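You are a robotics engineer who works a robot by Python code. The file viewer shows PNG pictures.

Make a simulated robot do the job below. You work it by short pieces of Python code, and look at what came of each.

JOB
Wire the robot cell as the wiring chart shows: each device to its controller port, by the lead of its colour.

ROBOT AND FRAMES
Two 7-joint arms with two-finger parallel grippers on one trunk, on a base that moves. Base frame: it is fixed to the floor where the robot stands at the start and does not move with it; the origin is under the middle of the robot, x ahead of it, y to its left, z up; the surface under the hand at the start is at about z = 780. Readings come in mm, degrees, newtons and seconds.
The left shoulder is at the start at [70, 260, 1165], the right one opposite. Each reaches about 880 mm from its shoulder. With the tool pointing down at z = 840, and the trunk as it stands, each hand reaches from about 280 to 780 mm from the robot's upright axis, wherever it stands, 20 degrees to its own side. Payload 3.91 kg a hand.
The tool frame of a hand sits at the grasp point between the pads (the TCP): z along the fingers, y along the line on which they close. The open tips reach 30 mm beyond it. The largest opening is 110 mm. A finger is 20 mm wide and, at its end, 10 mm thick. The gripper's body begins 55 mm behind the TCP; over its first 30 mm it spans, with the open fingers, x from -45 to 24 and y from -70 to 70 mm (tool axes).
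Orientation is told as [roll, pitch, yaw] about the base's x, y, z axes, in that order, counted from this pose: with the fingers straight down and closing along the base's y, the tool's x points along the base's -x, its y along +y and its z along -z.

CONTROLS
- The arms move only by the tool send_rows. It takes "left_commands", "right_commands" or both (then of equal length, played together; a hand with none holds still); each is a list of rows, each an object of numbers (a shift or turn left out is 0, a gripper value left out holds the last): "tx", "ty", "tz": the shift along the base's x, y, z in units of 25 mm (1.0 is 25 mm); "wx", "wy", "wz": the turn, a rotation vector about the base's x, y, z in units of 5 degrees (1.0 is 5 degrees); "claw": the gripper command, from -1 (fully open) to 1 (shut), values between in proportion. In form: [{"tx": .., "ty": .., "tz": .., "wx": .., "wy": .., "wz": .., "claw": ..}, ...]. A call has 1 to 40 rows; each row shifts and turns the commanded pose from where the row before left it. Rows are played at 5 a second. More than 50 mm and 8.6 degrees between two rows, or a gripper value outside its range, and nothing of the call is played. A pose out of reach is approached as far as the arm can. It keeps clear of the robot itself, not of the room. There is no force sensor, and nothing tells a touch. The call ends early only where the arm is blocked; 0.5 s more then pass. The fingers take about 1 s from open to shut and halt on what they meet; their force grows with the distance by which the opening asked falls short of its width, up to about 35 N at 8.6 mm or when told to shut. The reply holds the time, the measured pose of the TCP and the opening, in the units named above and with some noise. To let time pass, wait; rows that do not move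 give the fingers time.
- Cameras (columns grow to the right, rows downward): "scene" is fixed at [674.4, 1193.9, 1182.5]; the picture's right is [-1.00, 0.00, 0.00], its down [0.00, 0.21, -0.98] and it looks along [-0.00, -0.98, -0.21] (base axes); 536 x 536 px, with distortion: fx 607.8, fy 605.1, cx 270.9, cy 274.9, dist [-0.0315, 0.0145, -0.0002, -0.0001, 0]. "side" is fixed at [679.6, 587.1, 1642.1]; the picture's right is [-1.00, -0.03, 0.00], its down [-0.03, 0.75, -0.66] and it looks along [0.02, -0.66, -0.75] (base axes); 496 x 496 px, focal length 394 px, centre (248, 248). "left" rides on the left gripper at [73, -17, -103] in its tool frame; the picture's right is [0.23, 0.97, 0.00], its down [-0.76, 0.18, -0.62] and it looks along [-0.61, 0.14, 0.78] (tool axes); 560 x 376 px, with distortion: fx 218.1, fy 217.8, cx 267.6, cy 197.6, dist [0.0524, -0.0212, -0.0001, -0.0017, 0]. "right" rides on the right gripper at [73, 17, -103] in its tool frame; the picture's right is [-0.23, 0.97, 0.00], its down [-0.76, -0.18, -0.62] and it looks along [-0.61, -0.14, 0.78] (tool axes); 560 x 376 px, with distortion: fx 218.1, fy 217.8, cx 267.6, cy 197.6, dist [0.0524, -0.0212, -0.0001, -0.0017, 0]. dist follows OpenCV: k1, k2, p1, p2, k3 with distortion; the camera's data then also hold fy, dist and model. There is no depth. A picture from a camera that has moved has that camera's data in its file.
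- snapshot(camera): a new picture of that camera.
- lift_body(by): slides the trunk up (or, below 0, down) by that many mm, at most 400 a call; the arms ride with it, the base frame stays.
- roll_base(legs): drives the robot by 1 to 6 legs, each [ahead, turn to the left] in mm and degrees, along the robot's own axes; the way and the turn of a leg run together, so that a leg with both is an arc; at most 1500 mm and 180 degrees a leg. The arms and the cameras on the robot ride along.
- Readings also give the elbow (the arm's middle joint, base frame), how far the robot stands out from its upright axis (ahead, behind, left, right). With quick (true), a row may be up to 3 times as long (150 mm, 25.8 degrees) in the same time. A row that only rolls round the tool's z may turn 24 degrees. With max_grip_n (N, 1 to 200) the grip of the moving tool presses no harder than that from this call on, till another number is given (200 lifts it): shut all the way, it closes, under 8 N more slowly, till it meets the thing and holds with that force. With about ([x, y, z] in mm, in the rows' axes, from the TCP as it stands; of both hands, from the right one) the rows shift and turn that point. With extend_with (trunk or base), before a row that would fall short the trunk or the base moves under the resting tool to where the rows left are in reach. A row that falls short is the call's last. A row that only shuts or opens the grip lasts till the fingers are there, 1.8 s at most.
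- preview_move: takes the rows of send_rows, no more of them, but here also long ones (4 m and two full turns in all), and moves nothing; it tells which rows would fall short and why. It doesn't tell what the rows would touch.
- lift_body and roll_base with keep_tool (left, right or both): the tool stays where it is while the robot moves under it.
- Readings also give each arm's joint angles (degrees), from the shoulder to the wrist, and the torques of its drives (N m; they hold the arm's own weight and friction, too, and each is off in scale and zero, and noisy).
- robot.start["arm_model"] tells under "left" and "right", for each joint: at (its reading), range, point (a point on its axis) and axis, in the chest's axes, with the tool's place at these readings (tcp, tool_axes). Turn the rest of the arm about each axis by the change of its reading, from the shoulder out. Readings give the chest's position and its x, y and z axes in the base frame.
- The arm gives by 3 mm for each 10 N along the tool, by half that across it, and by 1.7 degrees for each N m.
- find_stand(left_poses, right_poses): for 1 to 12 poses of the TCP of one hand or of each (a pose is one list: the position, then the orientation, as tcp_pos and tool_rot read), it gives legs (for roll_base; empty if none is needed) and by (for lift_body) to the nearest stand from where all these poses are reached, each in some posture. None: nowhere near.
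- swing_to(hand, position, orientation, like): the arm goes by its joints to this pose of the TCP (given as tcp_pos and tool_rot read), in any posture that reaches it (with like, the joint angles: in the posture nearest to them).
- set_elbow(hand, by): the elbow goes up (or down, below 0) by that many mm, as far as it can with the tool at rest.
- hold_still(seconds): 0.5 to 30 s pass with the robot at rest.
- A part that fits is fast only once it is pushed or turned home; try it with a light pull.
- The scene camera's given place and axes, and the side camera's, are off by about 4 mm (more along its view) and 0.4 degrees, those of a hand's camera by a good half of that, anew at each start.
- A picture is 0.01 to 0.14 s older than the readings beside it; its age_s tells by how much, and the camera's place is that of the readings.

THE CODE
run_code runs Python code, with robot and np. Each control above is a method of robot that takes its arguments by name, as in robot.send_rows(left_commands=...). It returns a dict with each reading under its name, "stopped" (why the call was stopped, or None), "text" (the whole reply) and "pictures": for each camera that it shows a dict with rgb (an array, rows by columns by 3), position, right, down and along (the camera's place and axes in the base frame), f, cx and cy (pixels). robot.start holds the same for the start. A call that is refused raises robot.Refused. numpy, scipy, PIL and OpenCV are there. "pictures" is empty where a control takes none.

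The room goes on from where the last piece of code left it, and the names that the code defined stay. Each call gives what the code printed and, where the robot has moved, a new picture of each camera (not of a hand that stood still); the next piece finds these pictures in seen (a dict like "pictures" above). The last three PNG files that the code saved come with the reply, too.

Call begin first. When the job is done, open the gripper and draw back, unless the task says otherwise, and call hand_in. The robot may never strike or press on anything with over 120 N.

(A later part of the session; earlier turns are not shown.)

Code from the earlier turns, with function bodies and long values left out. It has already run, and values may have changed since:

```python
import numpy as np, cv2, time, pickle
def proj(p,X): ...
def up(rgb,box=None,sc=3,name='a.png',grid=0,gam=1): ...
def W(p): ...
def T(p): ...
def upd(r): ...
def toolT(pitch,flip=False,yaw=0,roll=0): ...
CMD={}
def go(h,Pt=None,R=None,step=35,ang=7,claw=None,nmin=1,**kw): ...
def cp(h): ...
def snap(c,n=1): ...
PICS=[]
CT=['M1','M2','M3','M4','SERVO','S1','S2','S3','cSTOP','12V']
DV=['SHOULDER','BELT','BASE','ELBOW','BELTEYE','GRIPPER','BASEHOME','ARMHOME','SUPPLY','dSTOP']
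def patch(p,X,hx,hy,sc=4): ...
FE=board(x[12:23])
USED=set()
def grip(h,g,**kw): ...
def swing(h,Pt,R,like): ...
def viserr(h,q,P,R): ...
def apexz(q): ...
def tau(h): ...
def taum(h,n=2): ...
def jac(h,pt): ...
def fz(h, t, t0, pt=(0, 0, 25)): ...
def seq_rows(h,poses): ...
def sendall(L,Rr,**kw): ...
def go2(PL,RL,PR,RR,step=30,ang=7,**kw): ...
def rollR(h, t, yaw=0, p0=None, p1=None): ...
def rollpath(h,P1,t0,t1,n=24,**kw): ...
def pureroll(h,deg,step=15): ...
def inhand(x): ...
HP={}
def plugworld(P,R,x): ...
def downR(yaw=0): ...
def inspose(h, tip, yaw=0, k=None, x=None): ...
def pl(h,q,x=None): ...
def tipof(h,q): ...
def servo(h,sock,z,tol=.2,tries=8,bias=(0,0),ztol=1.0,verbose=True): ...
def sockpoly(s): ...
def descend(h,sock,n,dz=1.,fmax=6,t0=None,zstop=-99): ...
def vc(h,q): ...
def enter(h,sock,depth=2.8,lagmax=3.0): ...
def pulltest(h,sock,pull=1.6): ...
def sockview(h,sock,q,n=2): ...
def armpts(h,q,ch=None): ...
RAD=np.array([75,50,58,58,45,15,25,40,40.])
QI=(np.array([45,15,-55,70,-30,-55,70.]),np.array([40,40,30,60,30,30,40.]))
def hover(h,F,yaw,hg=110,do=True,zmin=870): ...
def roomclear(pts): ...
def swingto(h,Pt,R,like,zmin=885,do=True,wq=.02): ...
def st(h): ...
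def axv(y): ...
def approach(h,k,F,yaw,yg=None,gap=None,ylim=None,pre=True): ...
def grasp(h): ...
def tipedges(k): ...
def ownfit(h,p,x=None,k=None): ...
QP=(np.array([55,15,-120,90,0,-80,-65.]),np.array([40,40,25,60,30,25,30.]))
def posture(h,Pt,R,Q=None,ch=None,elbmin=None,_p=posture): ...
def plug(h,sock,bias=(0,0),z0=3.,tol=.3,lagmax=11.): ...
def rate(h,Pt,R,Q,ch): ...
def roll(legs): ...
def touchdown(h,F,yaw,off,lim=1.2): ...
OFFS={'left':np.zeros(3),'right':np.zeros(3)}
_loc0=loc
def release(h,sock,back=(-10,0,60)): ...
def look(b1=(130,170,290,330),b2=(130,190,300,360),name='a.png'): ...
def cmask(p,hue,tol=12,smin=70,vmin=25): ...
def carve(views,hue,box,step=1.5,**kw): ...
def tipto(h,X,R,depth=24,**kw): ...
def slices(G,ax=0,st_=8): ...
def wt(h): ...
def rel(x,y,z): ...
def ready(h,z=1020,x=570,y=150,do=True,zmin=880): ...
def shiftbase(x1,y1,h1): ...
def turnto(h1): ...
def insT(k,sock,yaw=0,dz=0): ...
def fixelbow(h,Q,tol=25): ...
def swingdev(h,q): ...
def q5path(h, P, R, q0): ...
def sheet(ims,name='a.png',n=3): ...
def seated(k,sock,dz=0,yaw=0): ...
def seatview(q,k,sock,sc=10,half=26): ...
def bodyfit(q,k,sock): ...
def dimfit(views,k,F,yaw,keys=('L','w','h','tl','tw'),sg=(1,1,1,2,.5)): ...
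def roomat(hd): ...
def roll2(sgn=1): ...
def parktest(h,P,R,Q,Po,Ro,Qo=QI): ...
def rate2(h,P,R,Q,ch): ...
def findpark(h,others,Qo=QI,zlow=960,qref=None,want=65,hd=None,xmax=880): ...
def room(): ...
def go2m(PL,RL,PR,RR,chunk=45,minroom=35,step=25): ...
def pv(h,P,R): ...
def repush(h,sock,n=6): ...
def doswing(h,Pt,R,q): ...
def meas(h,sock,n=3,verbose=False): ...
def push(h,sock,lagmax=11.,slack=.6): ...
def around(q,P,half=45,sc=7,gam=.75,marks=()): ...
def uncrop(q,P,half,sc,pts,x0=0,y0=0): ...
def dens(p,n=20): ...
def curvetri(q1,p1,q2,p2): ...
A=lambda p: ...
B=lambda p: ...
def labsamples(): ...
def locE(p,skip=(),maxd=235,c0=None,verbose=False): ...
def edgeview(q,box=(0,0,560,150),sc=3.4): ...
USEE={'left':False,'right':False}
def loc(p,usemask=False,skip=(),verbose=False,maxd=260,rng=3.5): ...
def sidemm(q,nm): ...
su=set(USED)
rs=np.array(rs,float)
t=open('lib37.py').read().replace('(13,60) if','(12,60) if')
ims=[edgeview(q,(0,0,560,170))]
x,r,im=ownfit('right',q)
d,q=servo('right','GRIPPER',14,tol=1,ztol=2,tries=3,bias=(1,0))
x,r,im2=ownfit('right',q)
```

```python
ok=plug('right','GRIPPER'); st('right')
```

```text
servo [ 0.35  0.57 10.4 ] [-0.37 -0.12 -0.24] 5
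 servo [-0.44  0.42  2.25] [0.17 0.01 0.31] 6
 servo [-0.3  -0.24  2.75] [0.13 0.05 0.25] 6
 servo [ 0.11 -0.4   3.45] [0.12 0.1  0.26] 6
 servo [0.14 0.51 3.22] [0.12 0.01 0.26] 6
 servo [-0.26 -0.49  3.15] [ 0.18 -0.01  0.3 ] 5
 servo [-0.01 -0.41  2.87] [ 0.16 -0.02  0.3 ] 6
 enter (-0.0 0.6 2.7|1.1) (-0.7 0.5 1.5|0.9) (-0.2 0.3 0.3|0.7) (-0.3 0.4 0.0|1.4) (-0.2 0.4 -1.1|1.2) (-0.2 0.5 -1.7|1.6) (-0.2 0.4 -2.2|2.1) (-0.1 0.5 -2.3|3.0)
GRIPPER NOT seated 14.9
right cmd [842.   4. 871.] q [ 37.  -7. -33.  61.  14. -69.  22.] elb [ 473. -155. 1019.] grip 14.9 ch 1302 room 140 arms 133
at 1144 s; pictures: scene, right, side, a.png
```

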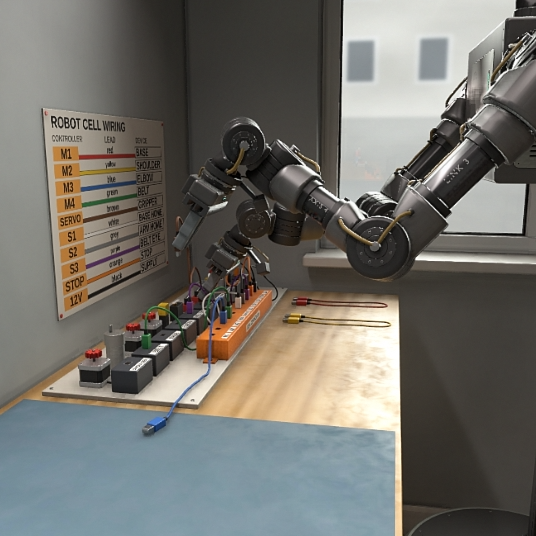

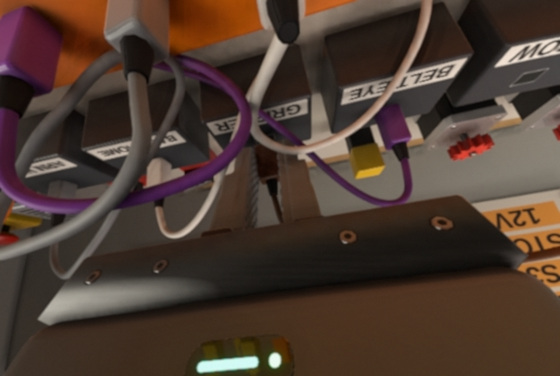

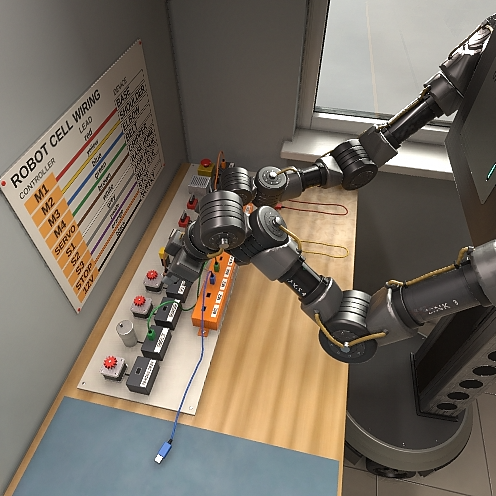

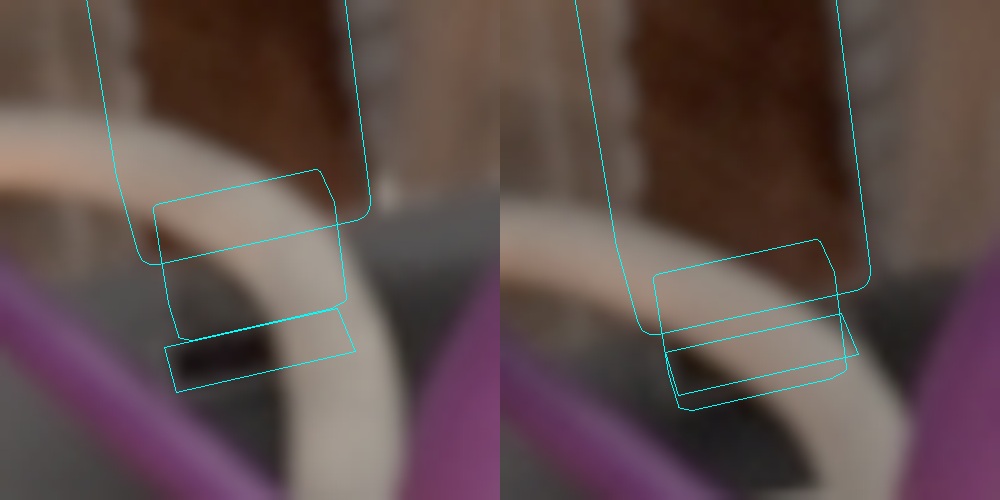

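```python
h='right'; sock='GRIPPER'
def stat(h,sock,n=3):
    d,rot,q=meas(h,sock,n); e=vc(h,q)-HP[h]['o']; print(' d',d.round(2),'lag',e.round(2),'f %.1f'%fz(h,tau(h),HP[h]['t0'],(5,0,45)),q['ng']); return d,e,q
d,e,q=stat(h,sock)
go(h,cp(h)+[0.1,-0.7,0],check=False); d,e,q=stat(h,sock)
for i in range(6):
    go(h,cp(h)-[0,0,1.],check=False); d,e,q=stat(h,sock)
    if e[2]>4.5 or d[2]<-3.5: break
sheet([sockview(h,sock,q)])
```

```text
d [-0.21  0.44 -2.33] lag [-0.28 -0.19  0.96] f 4.9 6
 d [-0.18  0.43 -2.34] lag [-0.34  0.47  0.97] f 3.1 6
 d [-0.16  0.45 -2.37] lag [-0.3   0.49  1.95] f 3.1 6
 d [-0.15  0.43 -2.35] lag [-0.28  0.41  2.96] f 3.7 6
 d [-0.19  0.4  -2.42] lag [-0.49  0.42  3.81] f 5.3 6
 d [-0.14  0.3  -3.03] lag [-0.43  0.31  4.22] f 5.1 6
 d [-0.2   0.2  -3.55] lag [-0.57  0.11  4.65] f 5.8 6
at 1146 s; pictures: scene, side, a.png
```

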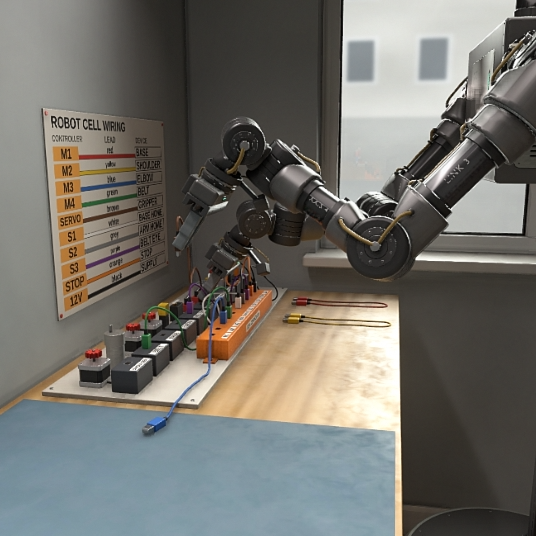

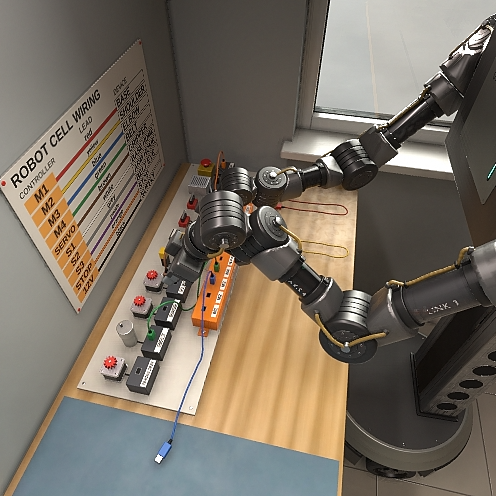

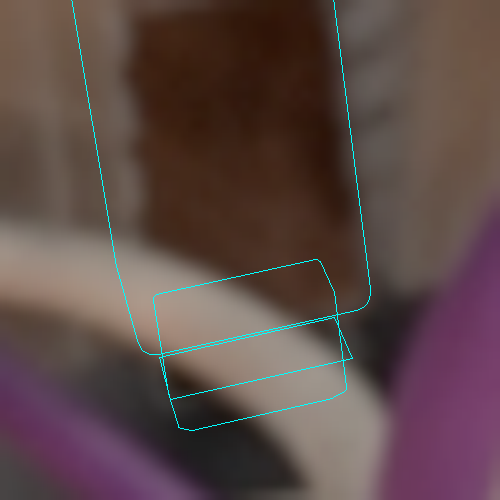

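```python
ok,d,q,lag=push(h,sock,11.); ims=[sockview(h,sock,q,1)]
if ok: ok,q=pulltest(h,sock)
else: go(h,cp(h)+[0,0,max(0,lag-1)],step=3,check=False)
print(ok); d,e,q=stat(h,sock); ims.append(sockview(h,sock,q,1)); sheet(ims)
```

```text
push (-0.2 0.2 -4.0|5.7 n6) (-0.2 0.2 -4.5|6.7 n6) (-0.2 0.2 -7.1|5.6 n6) (-0.2 0.2 -8.8|5.4 n4) (-0.2 0.2 -8.9|6.8 n6) (-0.2 0.2 -8.9|8.3 n6)
 pull: depth 8.91 8.92 8.98  force -1.9 [-0.17  0.2  -8.98]
True
 d [-0.16  0.19 -8.97] lag [0.14 0.05 0.53] f -2.6 5
at 1151 s; pictures: scene, right, side, a.png
```

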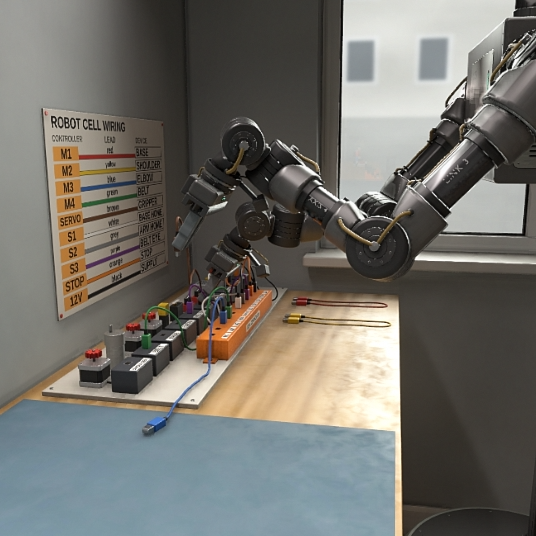

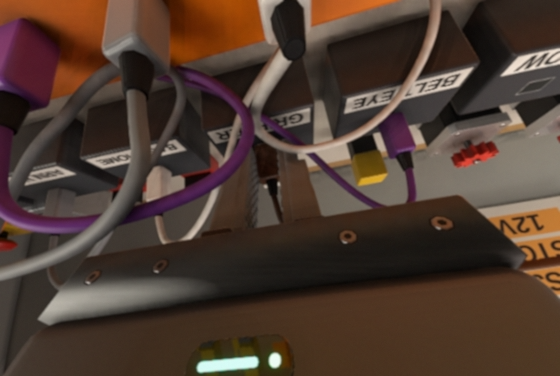

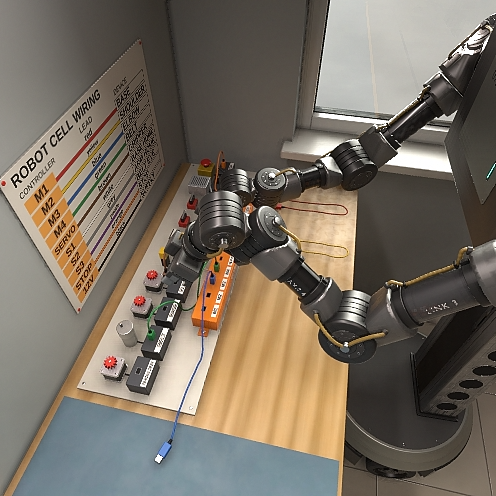

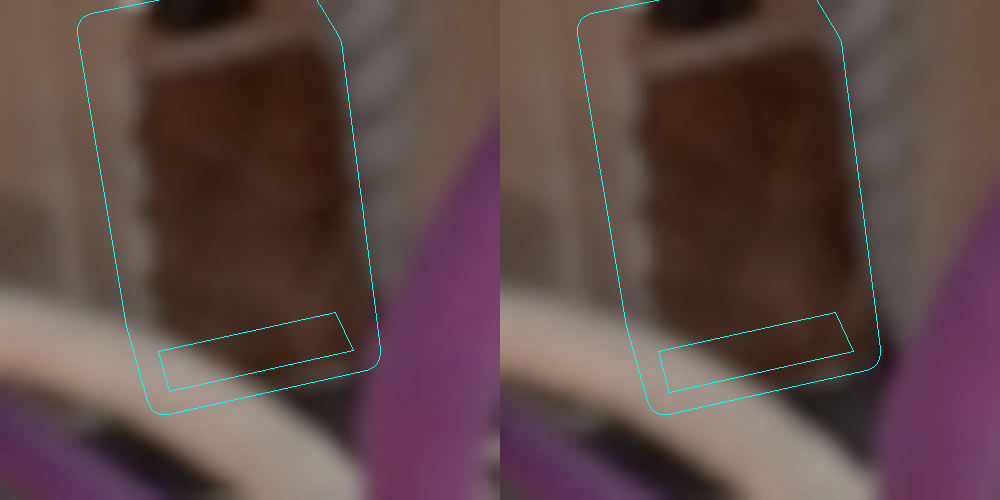

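```python
grip('right',24); USED.add('GRIPPER'); zt=T(CMD['right'][1][:,2]); go('right',cp('right')-zt*25,step=8); p1=snap('right',2)
go('right',cp('right')+[-5,0,30],step=10); p2=snap('right',2)
sheet([np.array(up(p['rgb'],(0,0,560,260),3,None,gam=.75)) for p in (p1,p2)],n=1,name='b.png')
look((170,170,330,330),(160,210,300,350))
```

```text
at 1154 s; pictures: scene, right, side, b.png, a.png
```

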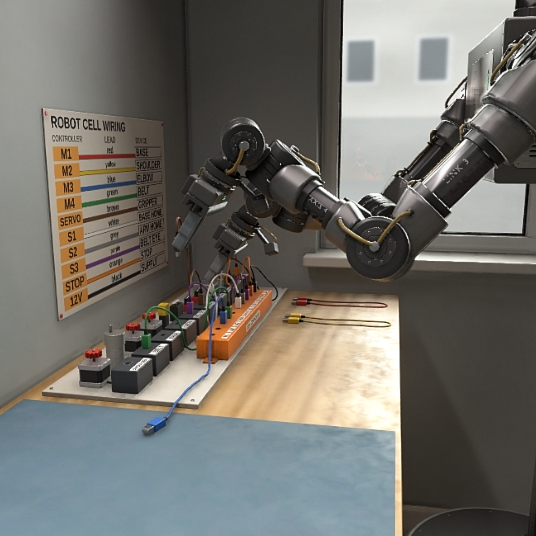

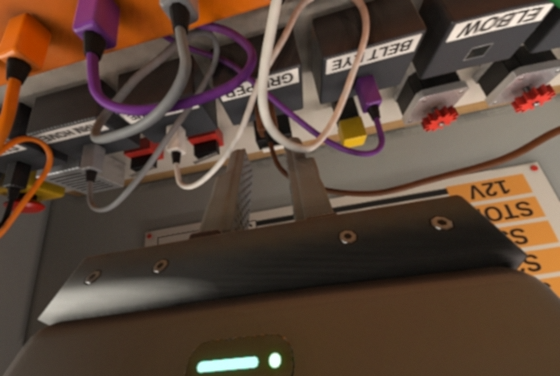

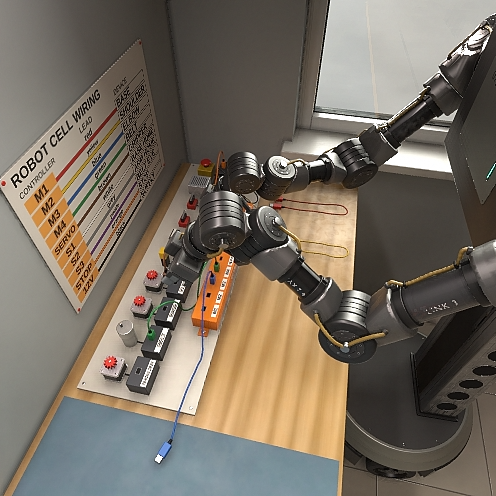

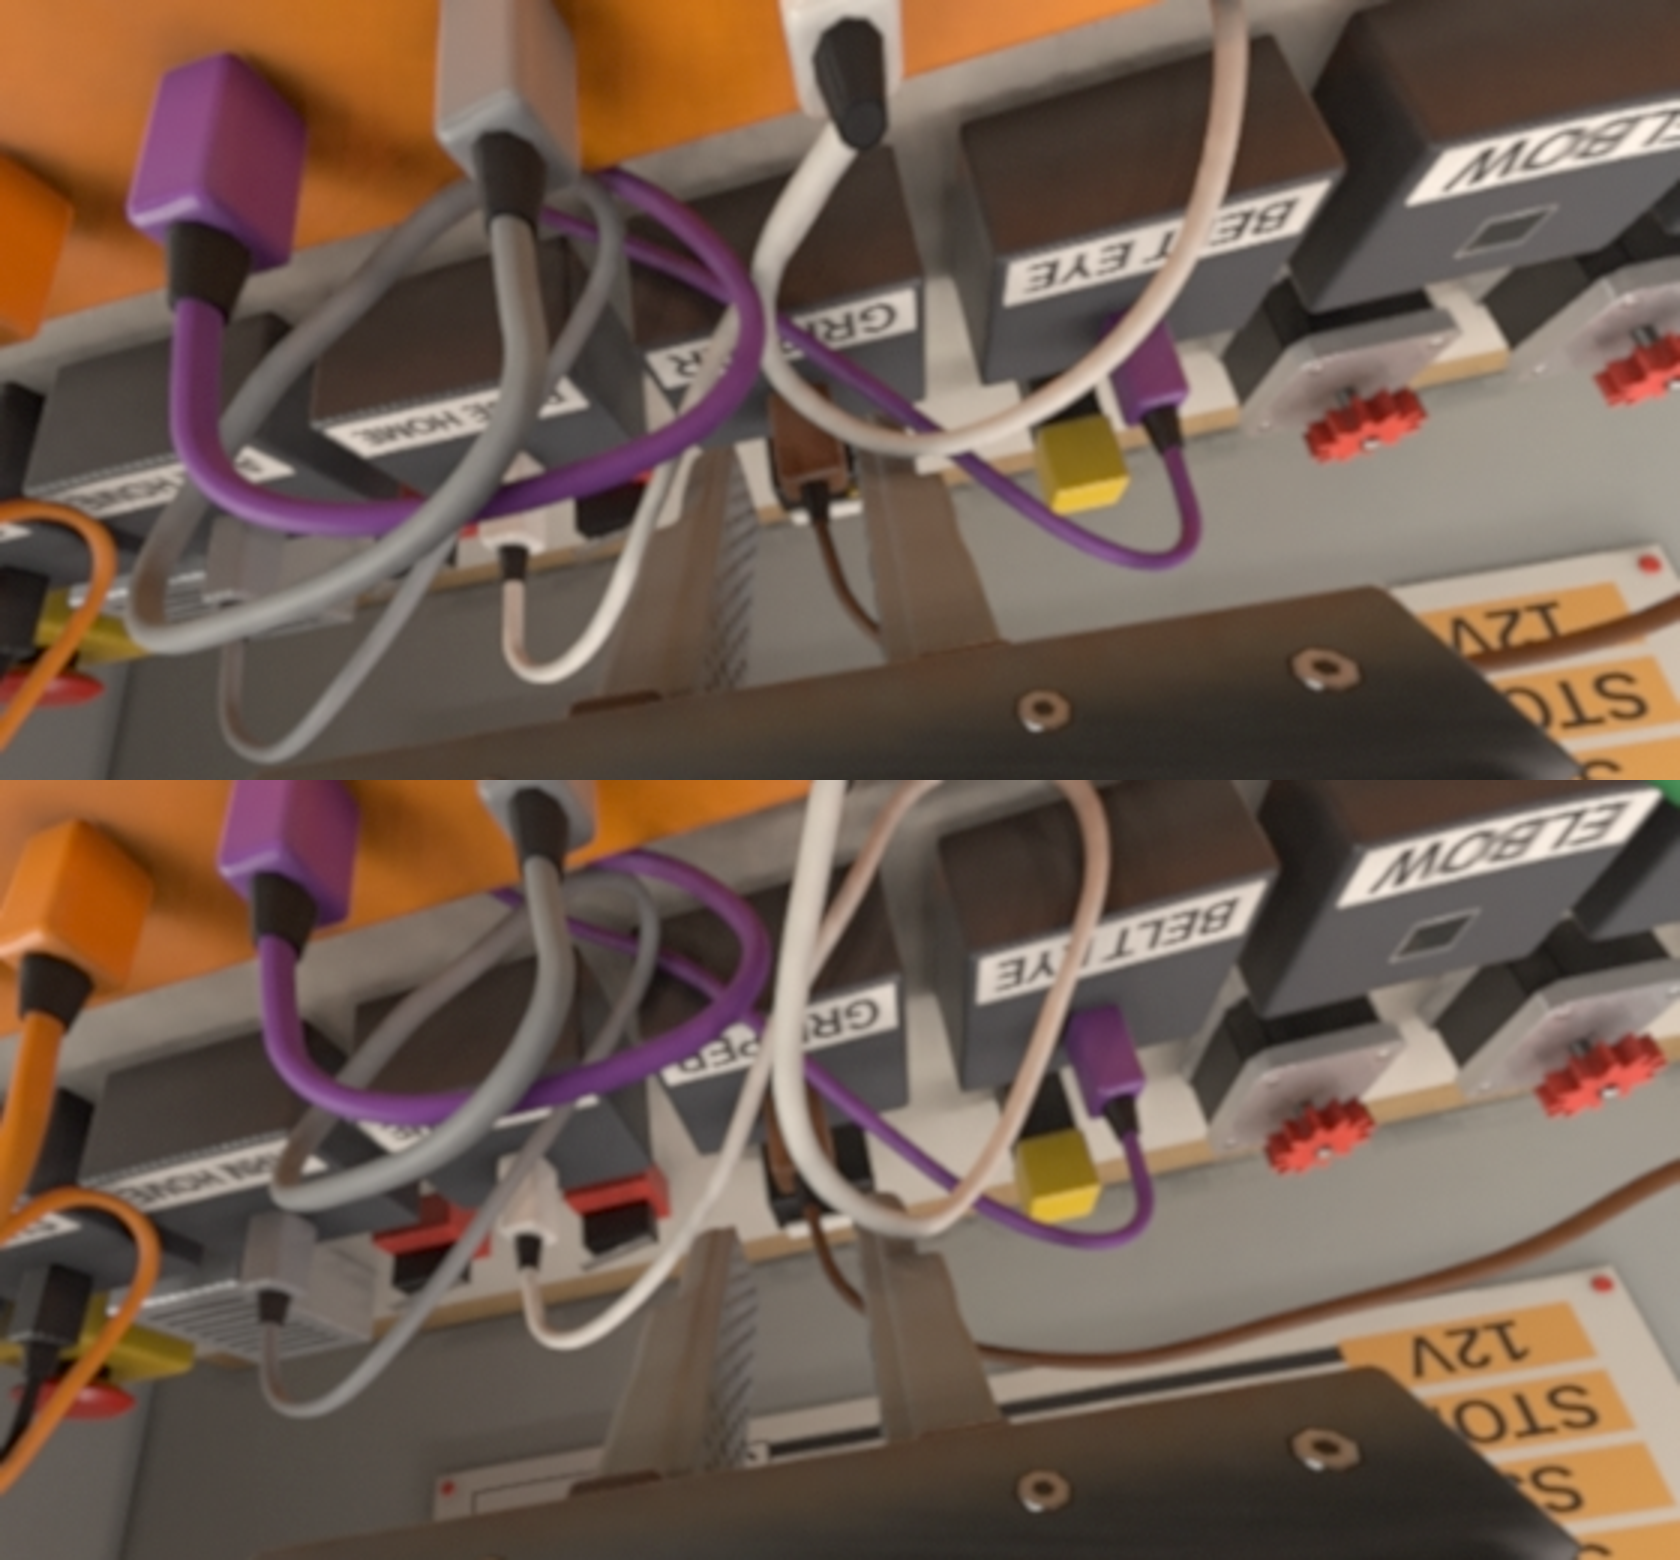

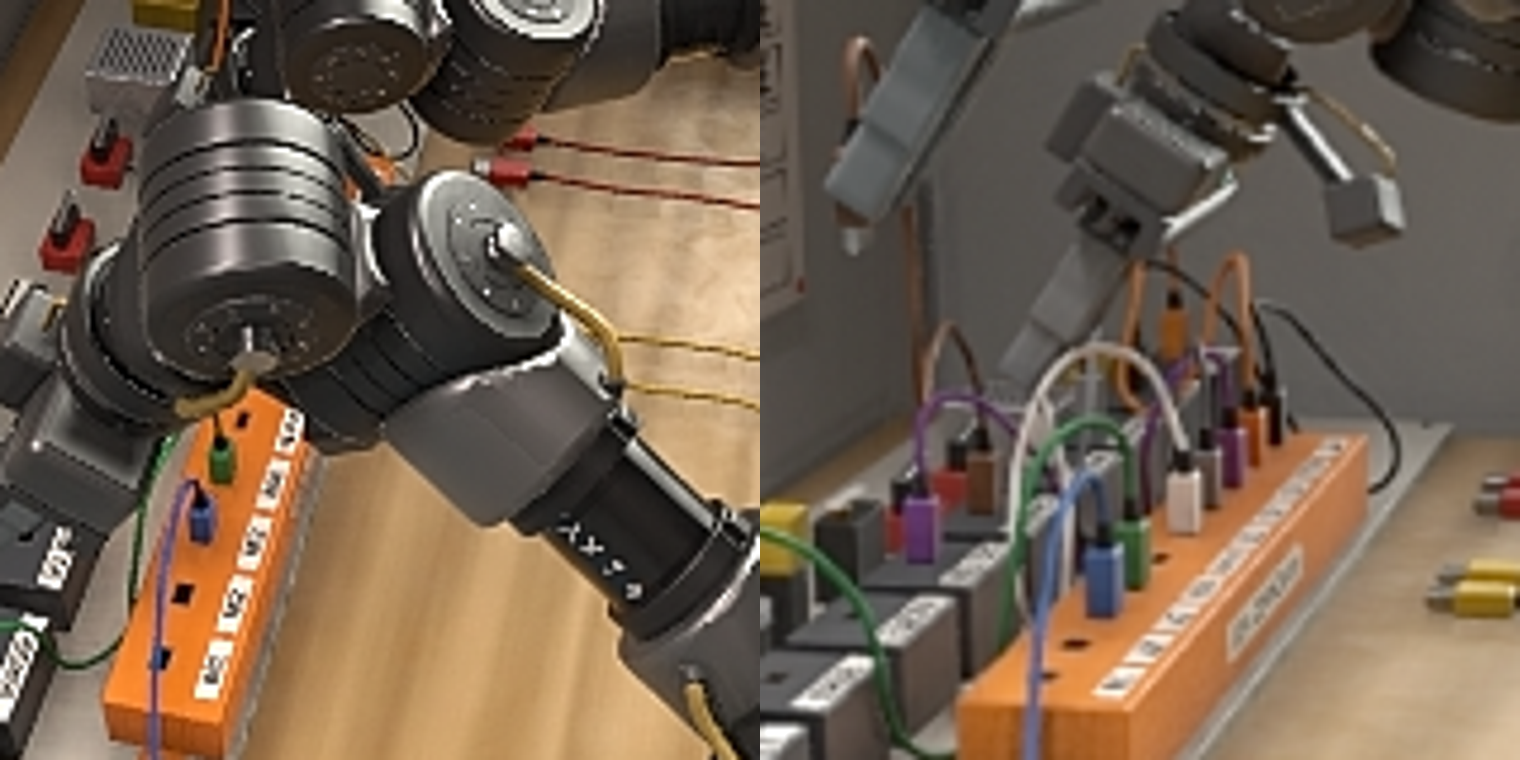

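```python
go('right',cp('right')+[-15,0,75],step=15); USEE['right']=False
pk=findpark('right',[inspose('left',FE['SERVO']+[0,0,z]) for z in (-9,60,130)],QI)
print(swingto('right',*pk,do=False))
```

```text
park [ 41.  10. -31.  86.  19. -94.  22.] [122.  65. 960. 880.] [ 849. -168. 1000.]
swing right [ 41.  10. -31.  86.  19. -94.  22.] ikerr 0.0 low 950 overboard 950 gap 86 room 122
True
at 1155 s; pictures: scene, right, side
```

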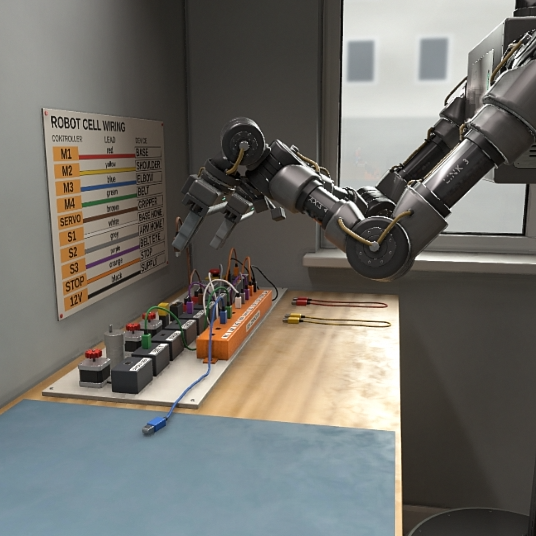

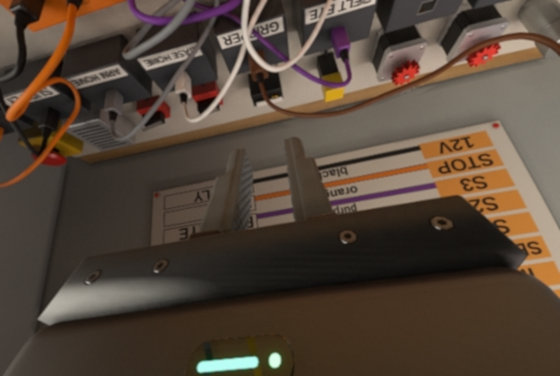

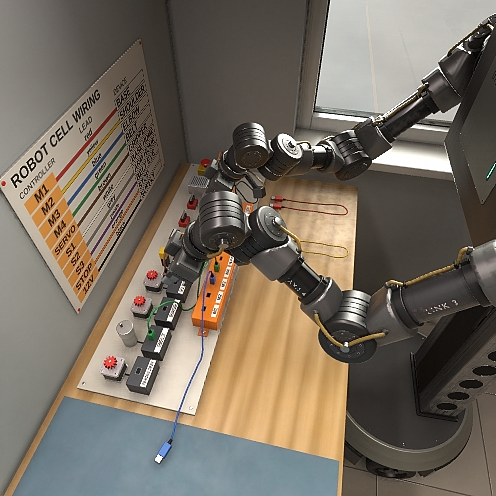

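```python
Ol=[armpts('left',posture('left',*inspose('left',FE['SERVO']+[0,0,z]),QI)[0]) for z in (-9,60,130)]
for P,R in (([800,-190,985],toolT(10,False,10)),([790,-200,985],toolT(12,False,25)),([800,-215,985],toolT(15,False,30))):
    qq,ee,el=posture('right',np.array(P,float),R,QI); A_=armpts('right',qq)
    print(qq.round(),round(ee,1),el.round(),round(roomclear(A_)),round(min((np.linalg.norm(A_[:,None]-O[None],axis=2)-RAD[:,None]-RAD[None]).min() for O in Ol)),(A_[:,2]-RAD).min().round())
```

```text
[  91.   27. -104.   75.  -69.   -3.  132.] 0.0 [ 590. -356. 1300.] 35 82 940.0
[ 77.  31. -75.  76. -83. -17. 109.] 0.0 [ 572. -384. 1233.] 28 88 941.0
[ 73.  33. -67.  74. -83. -20.  98.] 0.0 [ 562. -397. 1216.] 30 108 941.0
at 1155 s; pictures: none, as the robot has not moved
```

```python
for P,R in (([740,-190,1000],toolT(50,True,0)),([760,-170,1010],toolT(55,True,0)),([780,-170,1010],toolT(55,True,10))):
    qq,ee,el=posture('right',np.array(P,float),R,QP); A_=armpts('right',qq)
    print(qq.round(),round(ee,1),el.round(),round(roomclear(A_)),round(min((np.linalg.norm(A_[:,None]-O[None],axis=2)-RAD[:,None]-RAD[None]).min() for O in Ol)),(A_[:,2]-RAD).min().round())
    swingto('right',np.array(P,float),R,qq,do=False)
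```

```text
[ 43.  34. -42. 115. -83. -72. -47.] 0.1 [ 479. -414. 1081.] 33 72 966.0
swing right [ 43.  34. -42. 115. -83. -72. -46.] ikerr 0.0 low 951 overboard 951 gap 86 room 32
[  22.   23.  -35.  116.   21.  -78. -158.] 0.0 [ 397. -352.  984.] 36 48 909.0
swing right [  22.   23.  -35.  116.   21.  -78. -158.] ikerr 0.0 low 909 overboard 947 gap 86 room 36
[ 105.   29. -146.  112.  -10.  -53.  -38.] 0.0 [ 576. -379. 1365.] 28 59 978.0
swing right [ 105.   29. -146.  112.  -10.  -53.  -38.] ikerr 0.0 low 951 overboard 951 gap 32 room 28
at 1155 s; pictures: none, as the robot has not moved
```

```python
swingto('right',*pk); st('right')
P,R=inspose('left',[745,200,829+150]); go('left',P,R,step=20); st('left')
look((140,170,300,330),(140,210,280,350))
```

```text
swing right [ 41.  10. -31.  86.  19. -94.  22.] ikerr 0.0 low 950 overboard 950 gap 86 room 122
right cmd [ 849. -168. 1000.] q [ 41.  10. -32.  86.  20. -94.  22.] elb [ 500. -267. 1037.] grip 23.8 ch 1304 room 123 arms 249
right cmd [ 849. -168. 1000.] q [ 41.  10. -32.  86.  20. -94.  22.] elb [ 500. -267. 1037.] grip 23.8 ch 1304 room 123 arms 249
left cmd [ 724.  200. 1023.] q [  29.    4.  -27.  111.   14. -106.   11.] elb [410. 313. 986.] grip 14.7 ch 1303 room 260 arms 188
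at 1159 s; pictures: scene, right, left, side, a.png
```

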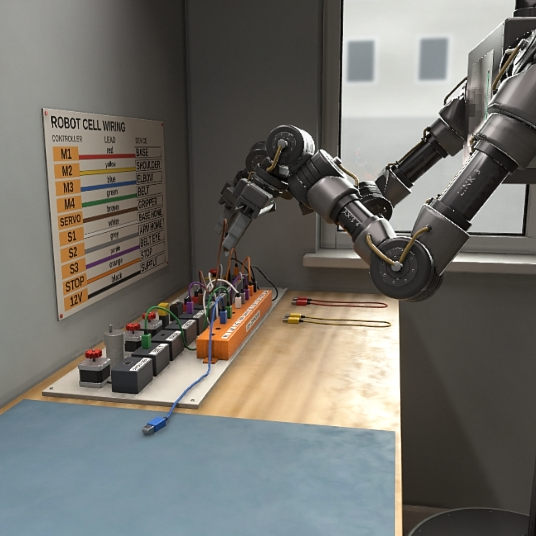

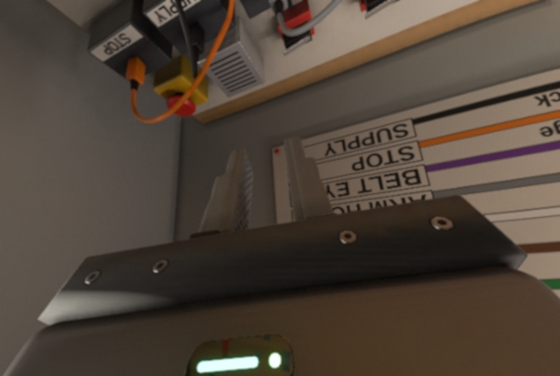

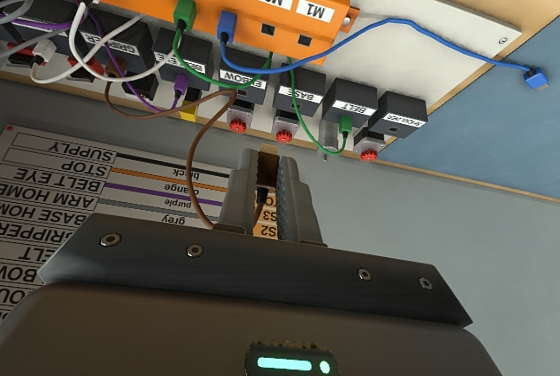

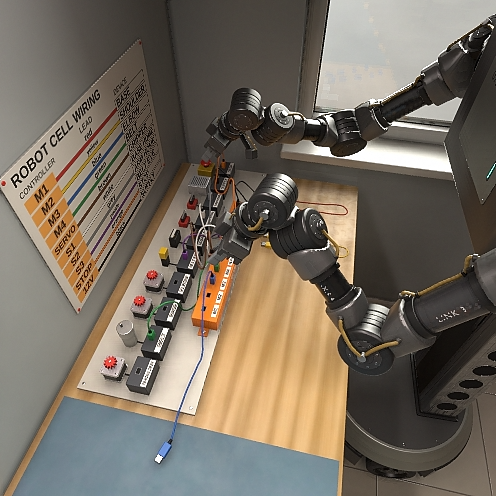

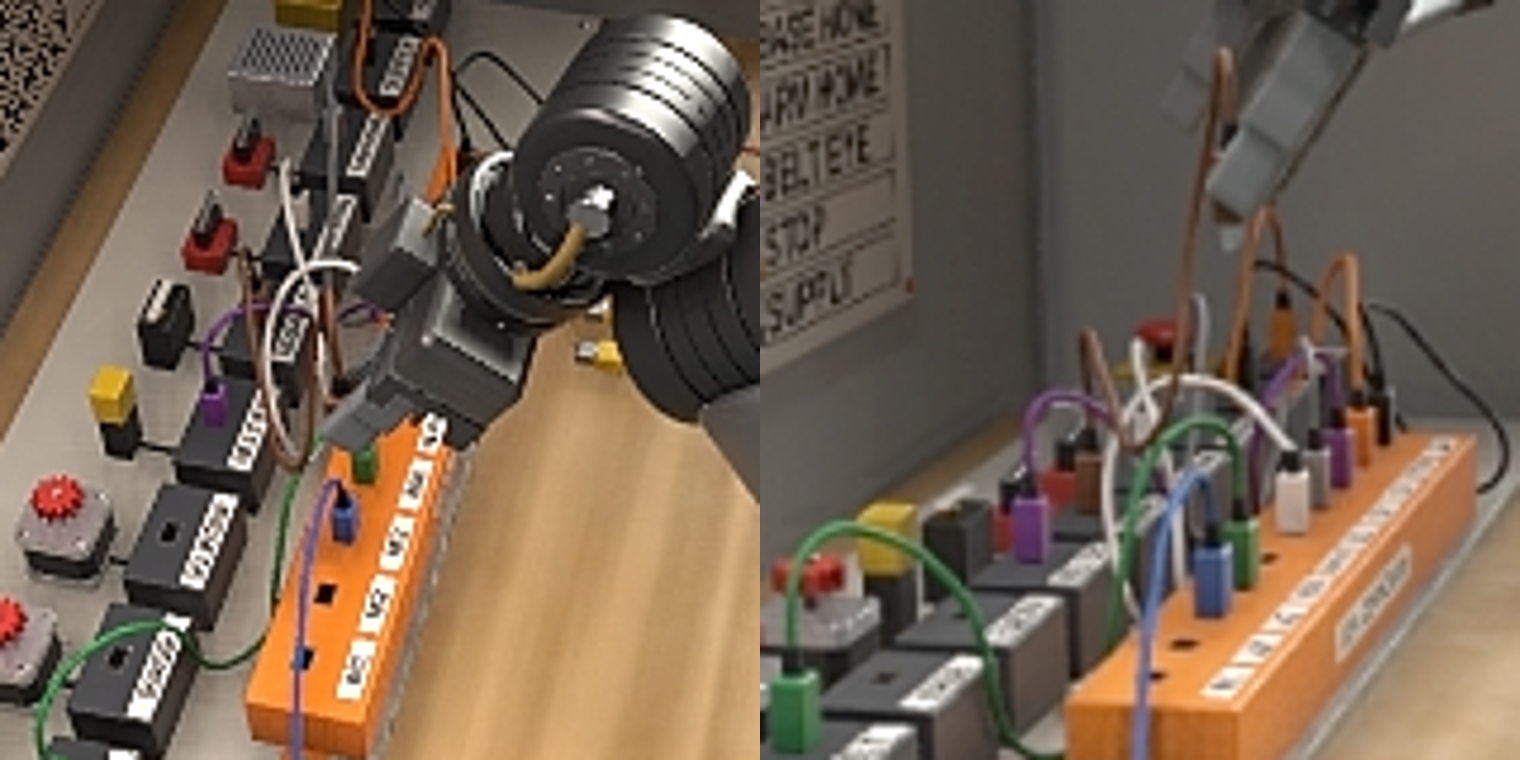

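```python
P,R=inspose('left',[765,130,829+105]); go('left',P,R,step=15); st('left')
look((140,170,300,330),(140,210,280,350))
```

```text
left cmd [744. 130. 978.] q [ 31.   1. -37.  99.  14. -96.  21.] elb [420. 289. 992.] grip 14.7 ch 1303 room 239 arms 129
at 1161 s; pictures: scene, left, side, a.png
```

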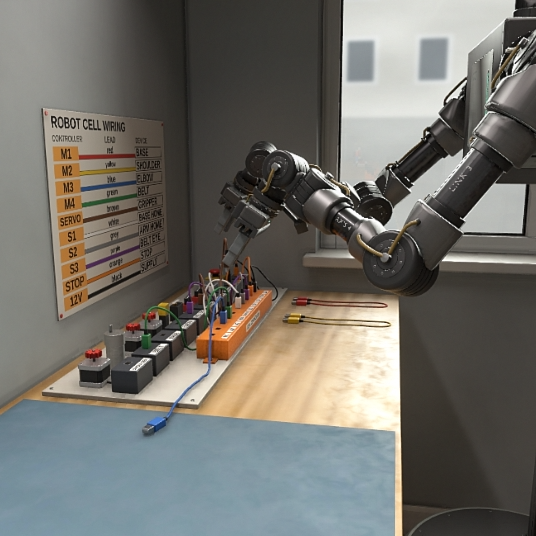

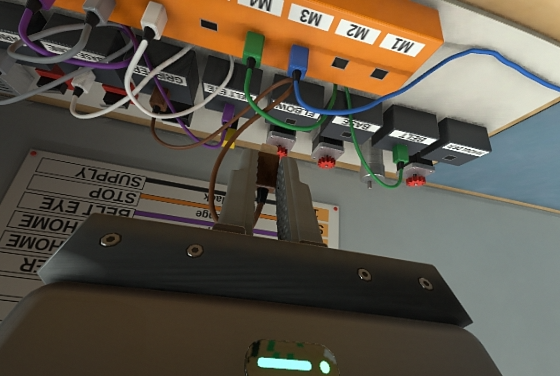

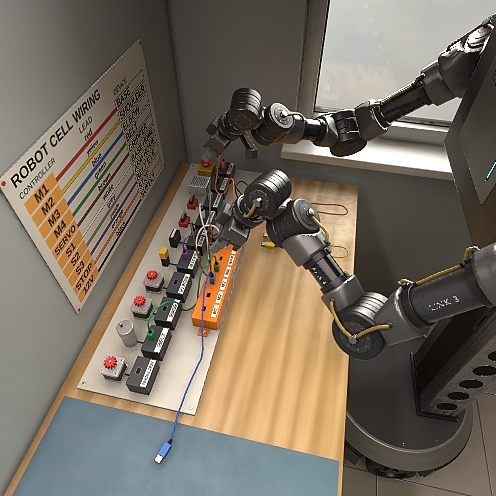

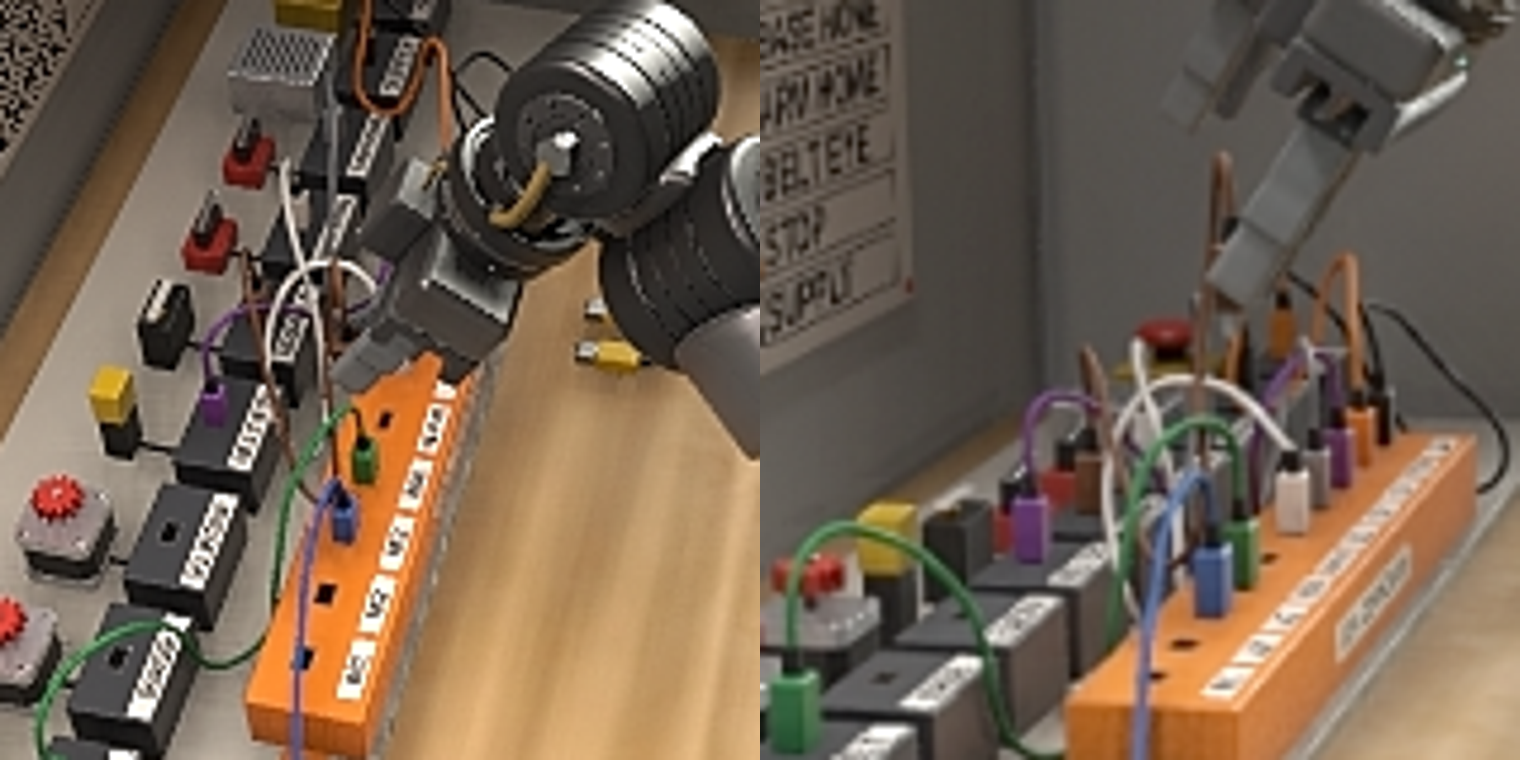

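```python
P,R=inspose('left',[800,115,829+105]); go('left',P,R,step=12)
P,R=inspose('left',[800,85,829+75]); go('left',P,R,step=10); st('left')
look((140,170,300,330),(140,210,280,350))
```

```text
left cmd [779.  85. 948.] q [ 35.  -4. -40.  85.  14. -88.  23.] elb [ 439.  254. 1007.] grip 14.7 ch 1303 room 204 arms 78
at 1163 s; pictures: scene, left, side, a.png
```

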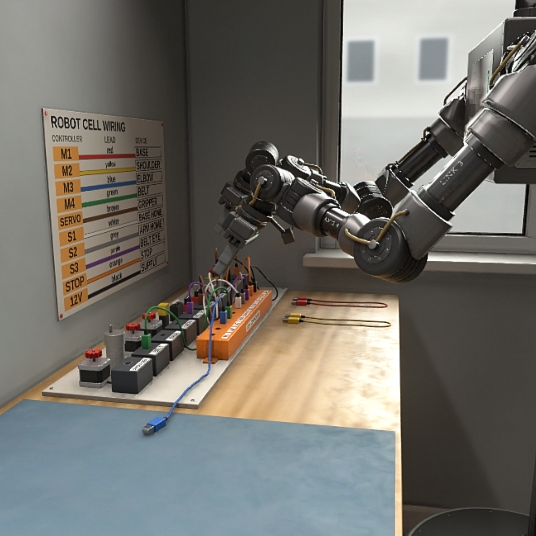

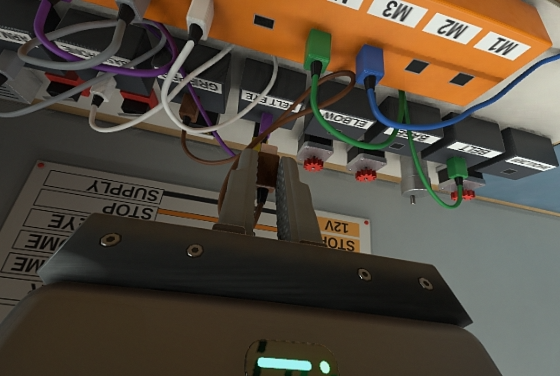

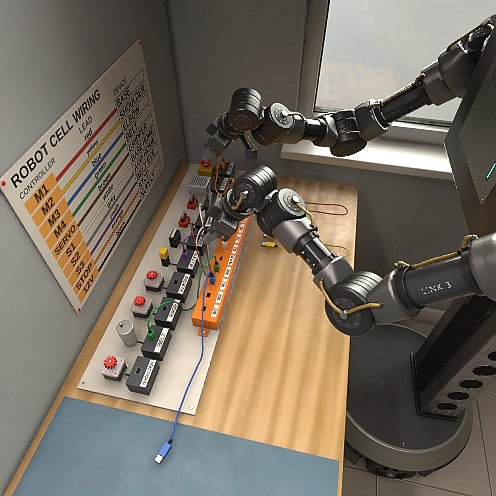

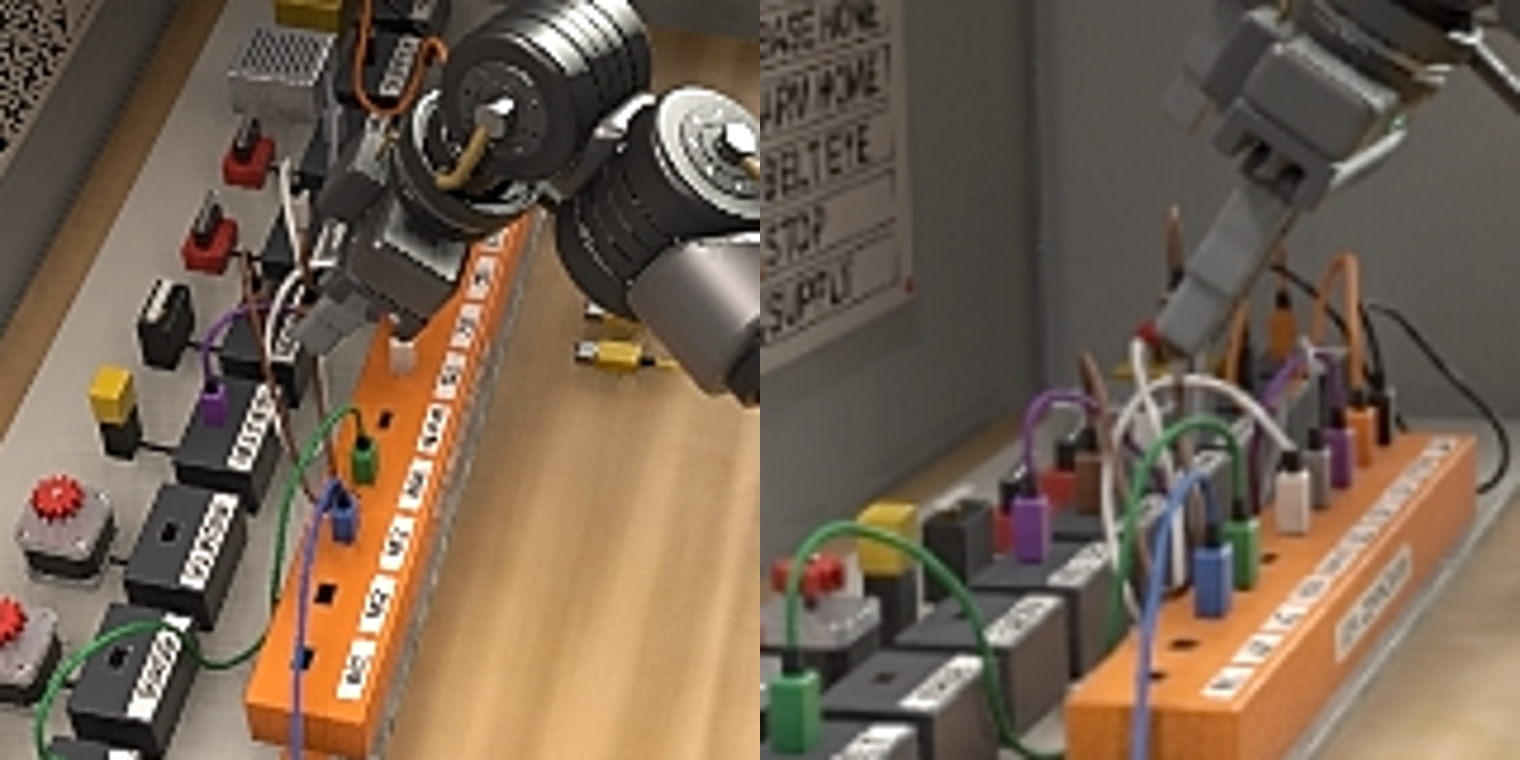

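```python
for tp in ([810,110,829+135],[845,110,829+135],[845,100,829+110]):
    P,R=inspose('left',tp); go('left',P,R,step=10)
upd(robot.hold_still(seconds=.5)); st('left')
look((140,170,300,330),(140,210,280,350))
```

```text
left cmd [824. 100. 983.] q [ 40.  -7. -32.  78.  12. -87.  18.] elb [ 468.  239. 1035.] grip 14.7 ch 1303 room 159 arms 68
at 1168 s; pictures: scene, left, side, a.png
```

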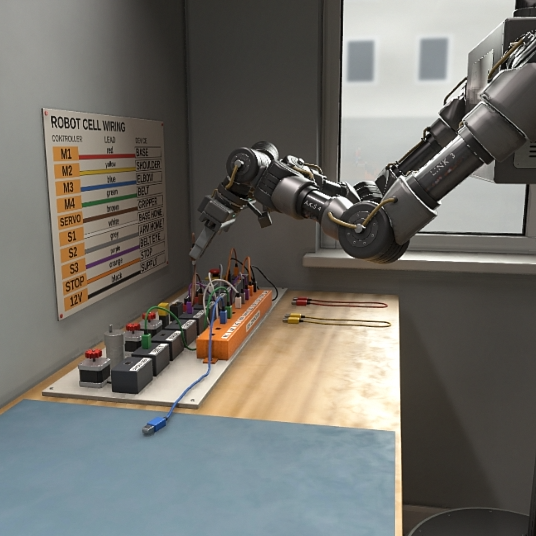

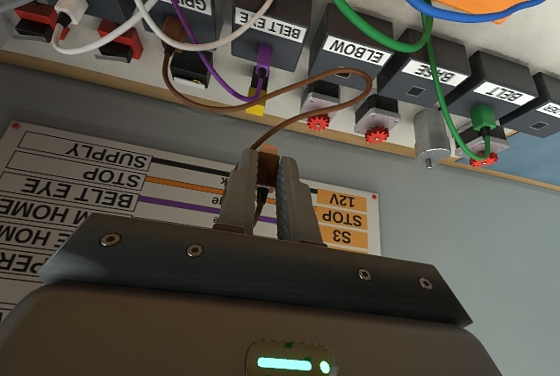

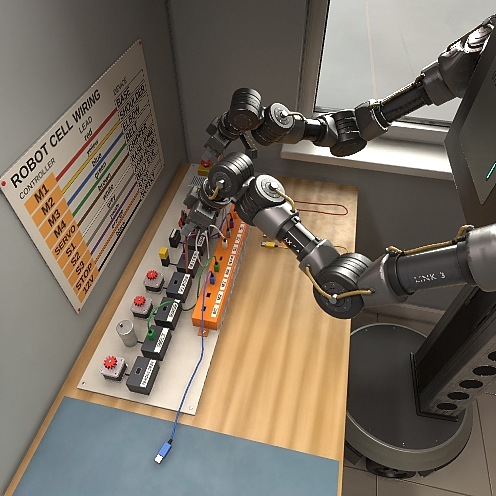

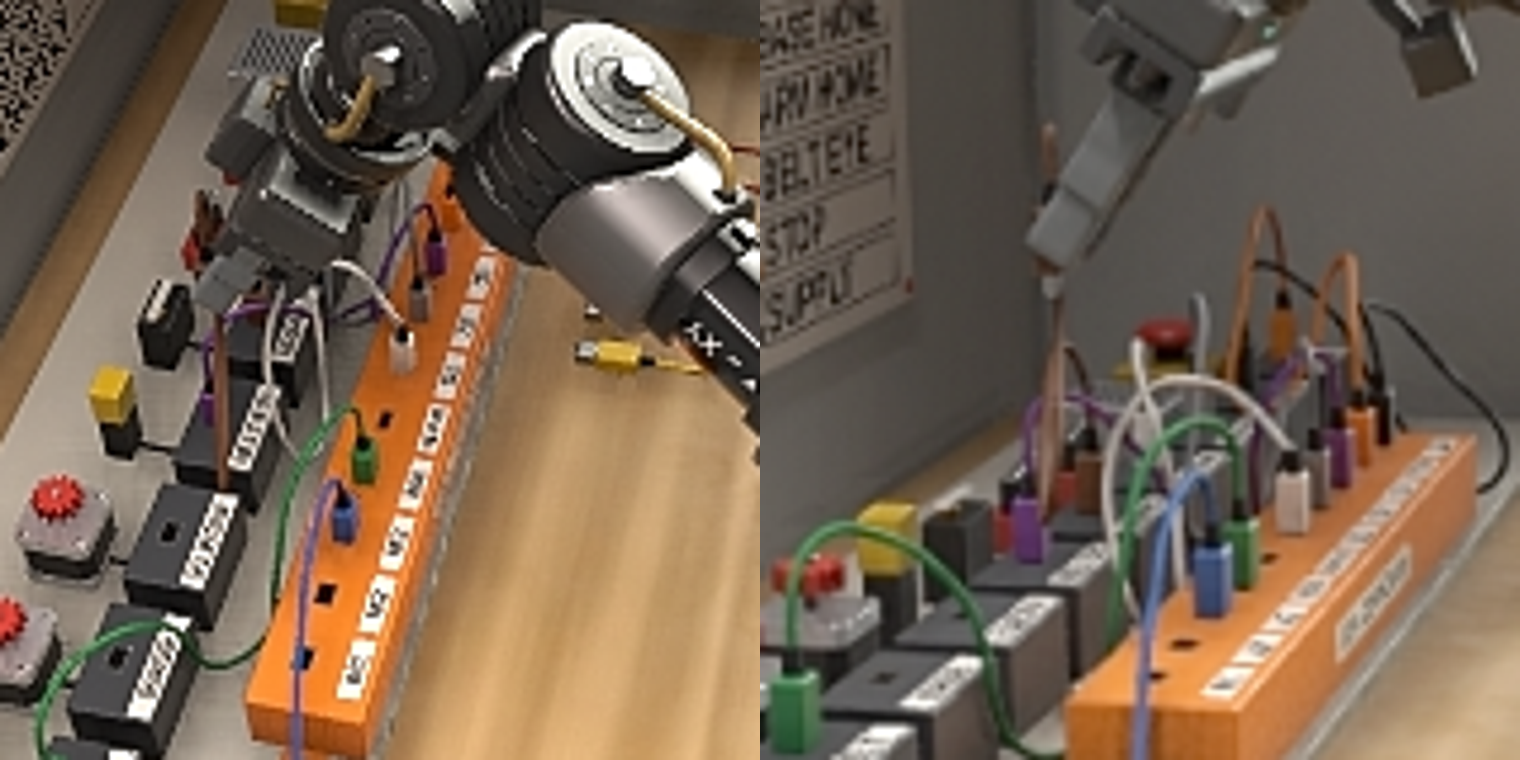

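```python
for tp in ([826,100,829+110],[826,100,829+80]):
    P,R=inspose('left',tp); go('left',P,R,step=8)
upd(robot.hold_still(seconds=.5)); st('left')
look((140,170,300,330),(140,210,280,350))
```

```text
left cmd [805. 100. 953.] q [ 36.  -5. -34.  80.  13. -86.  19.] elb [ 449.  248. 1016.] grip 14.7 ch 1303 room 178 arms 79
at 1171 s; pictures: scene, left, side, a.png
```

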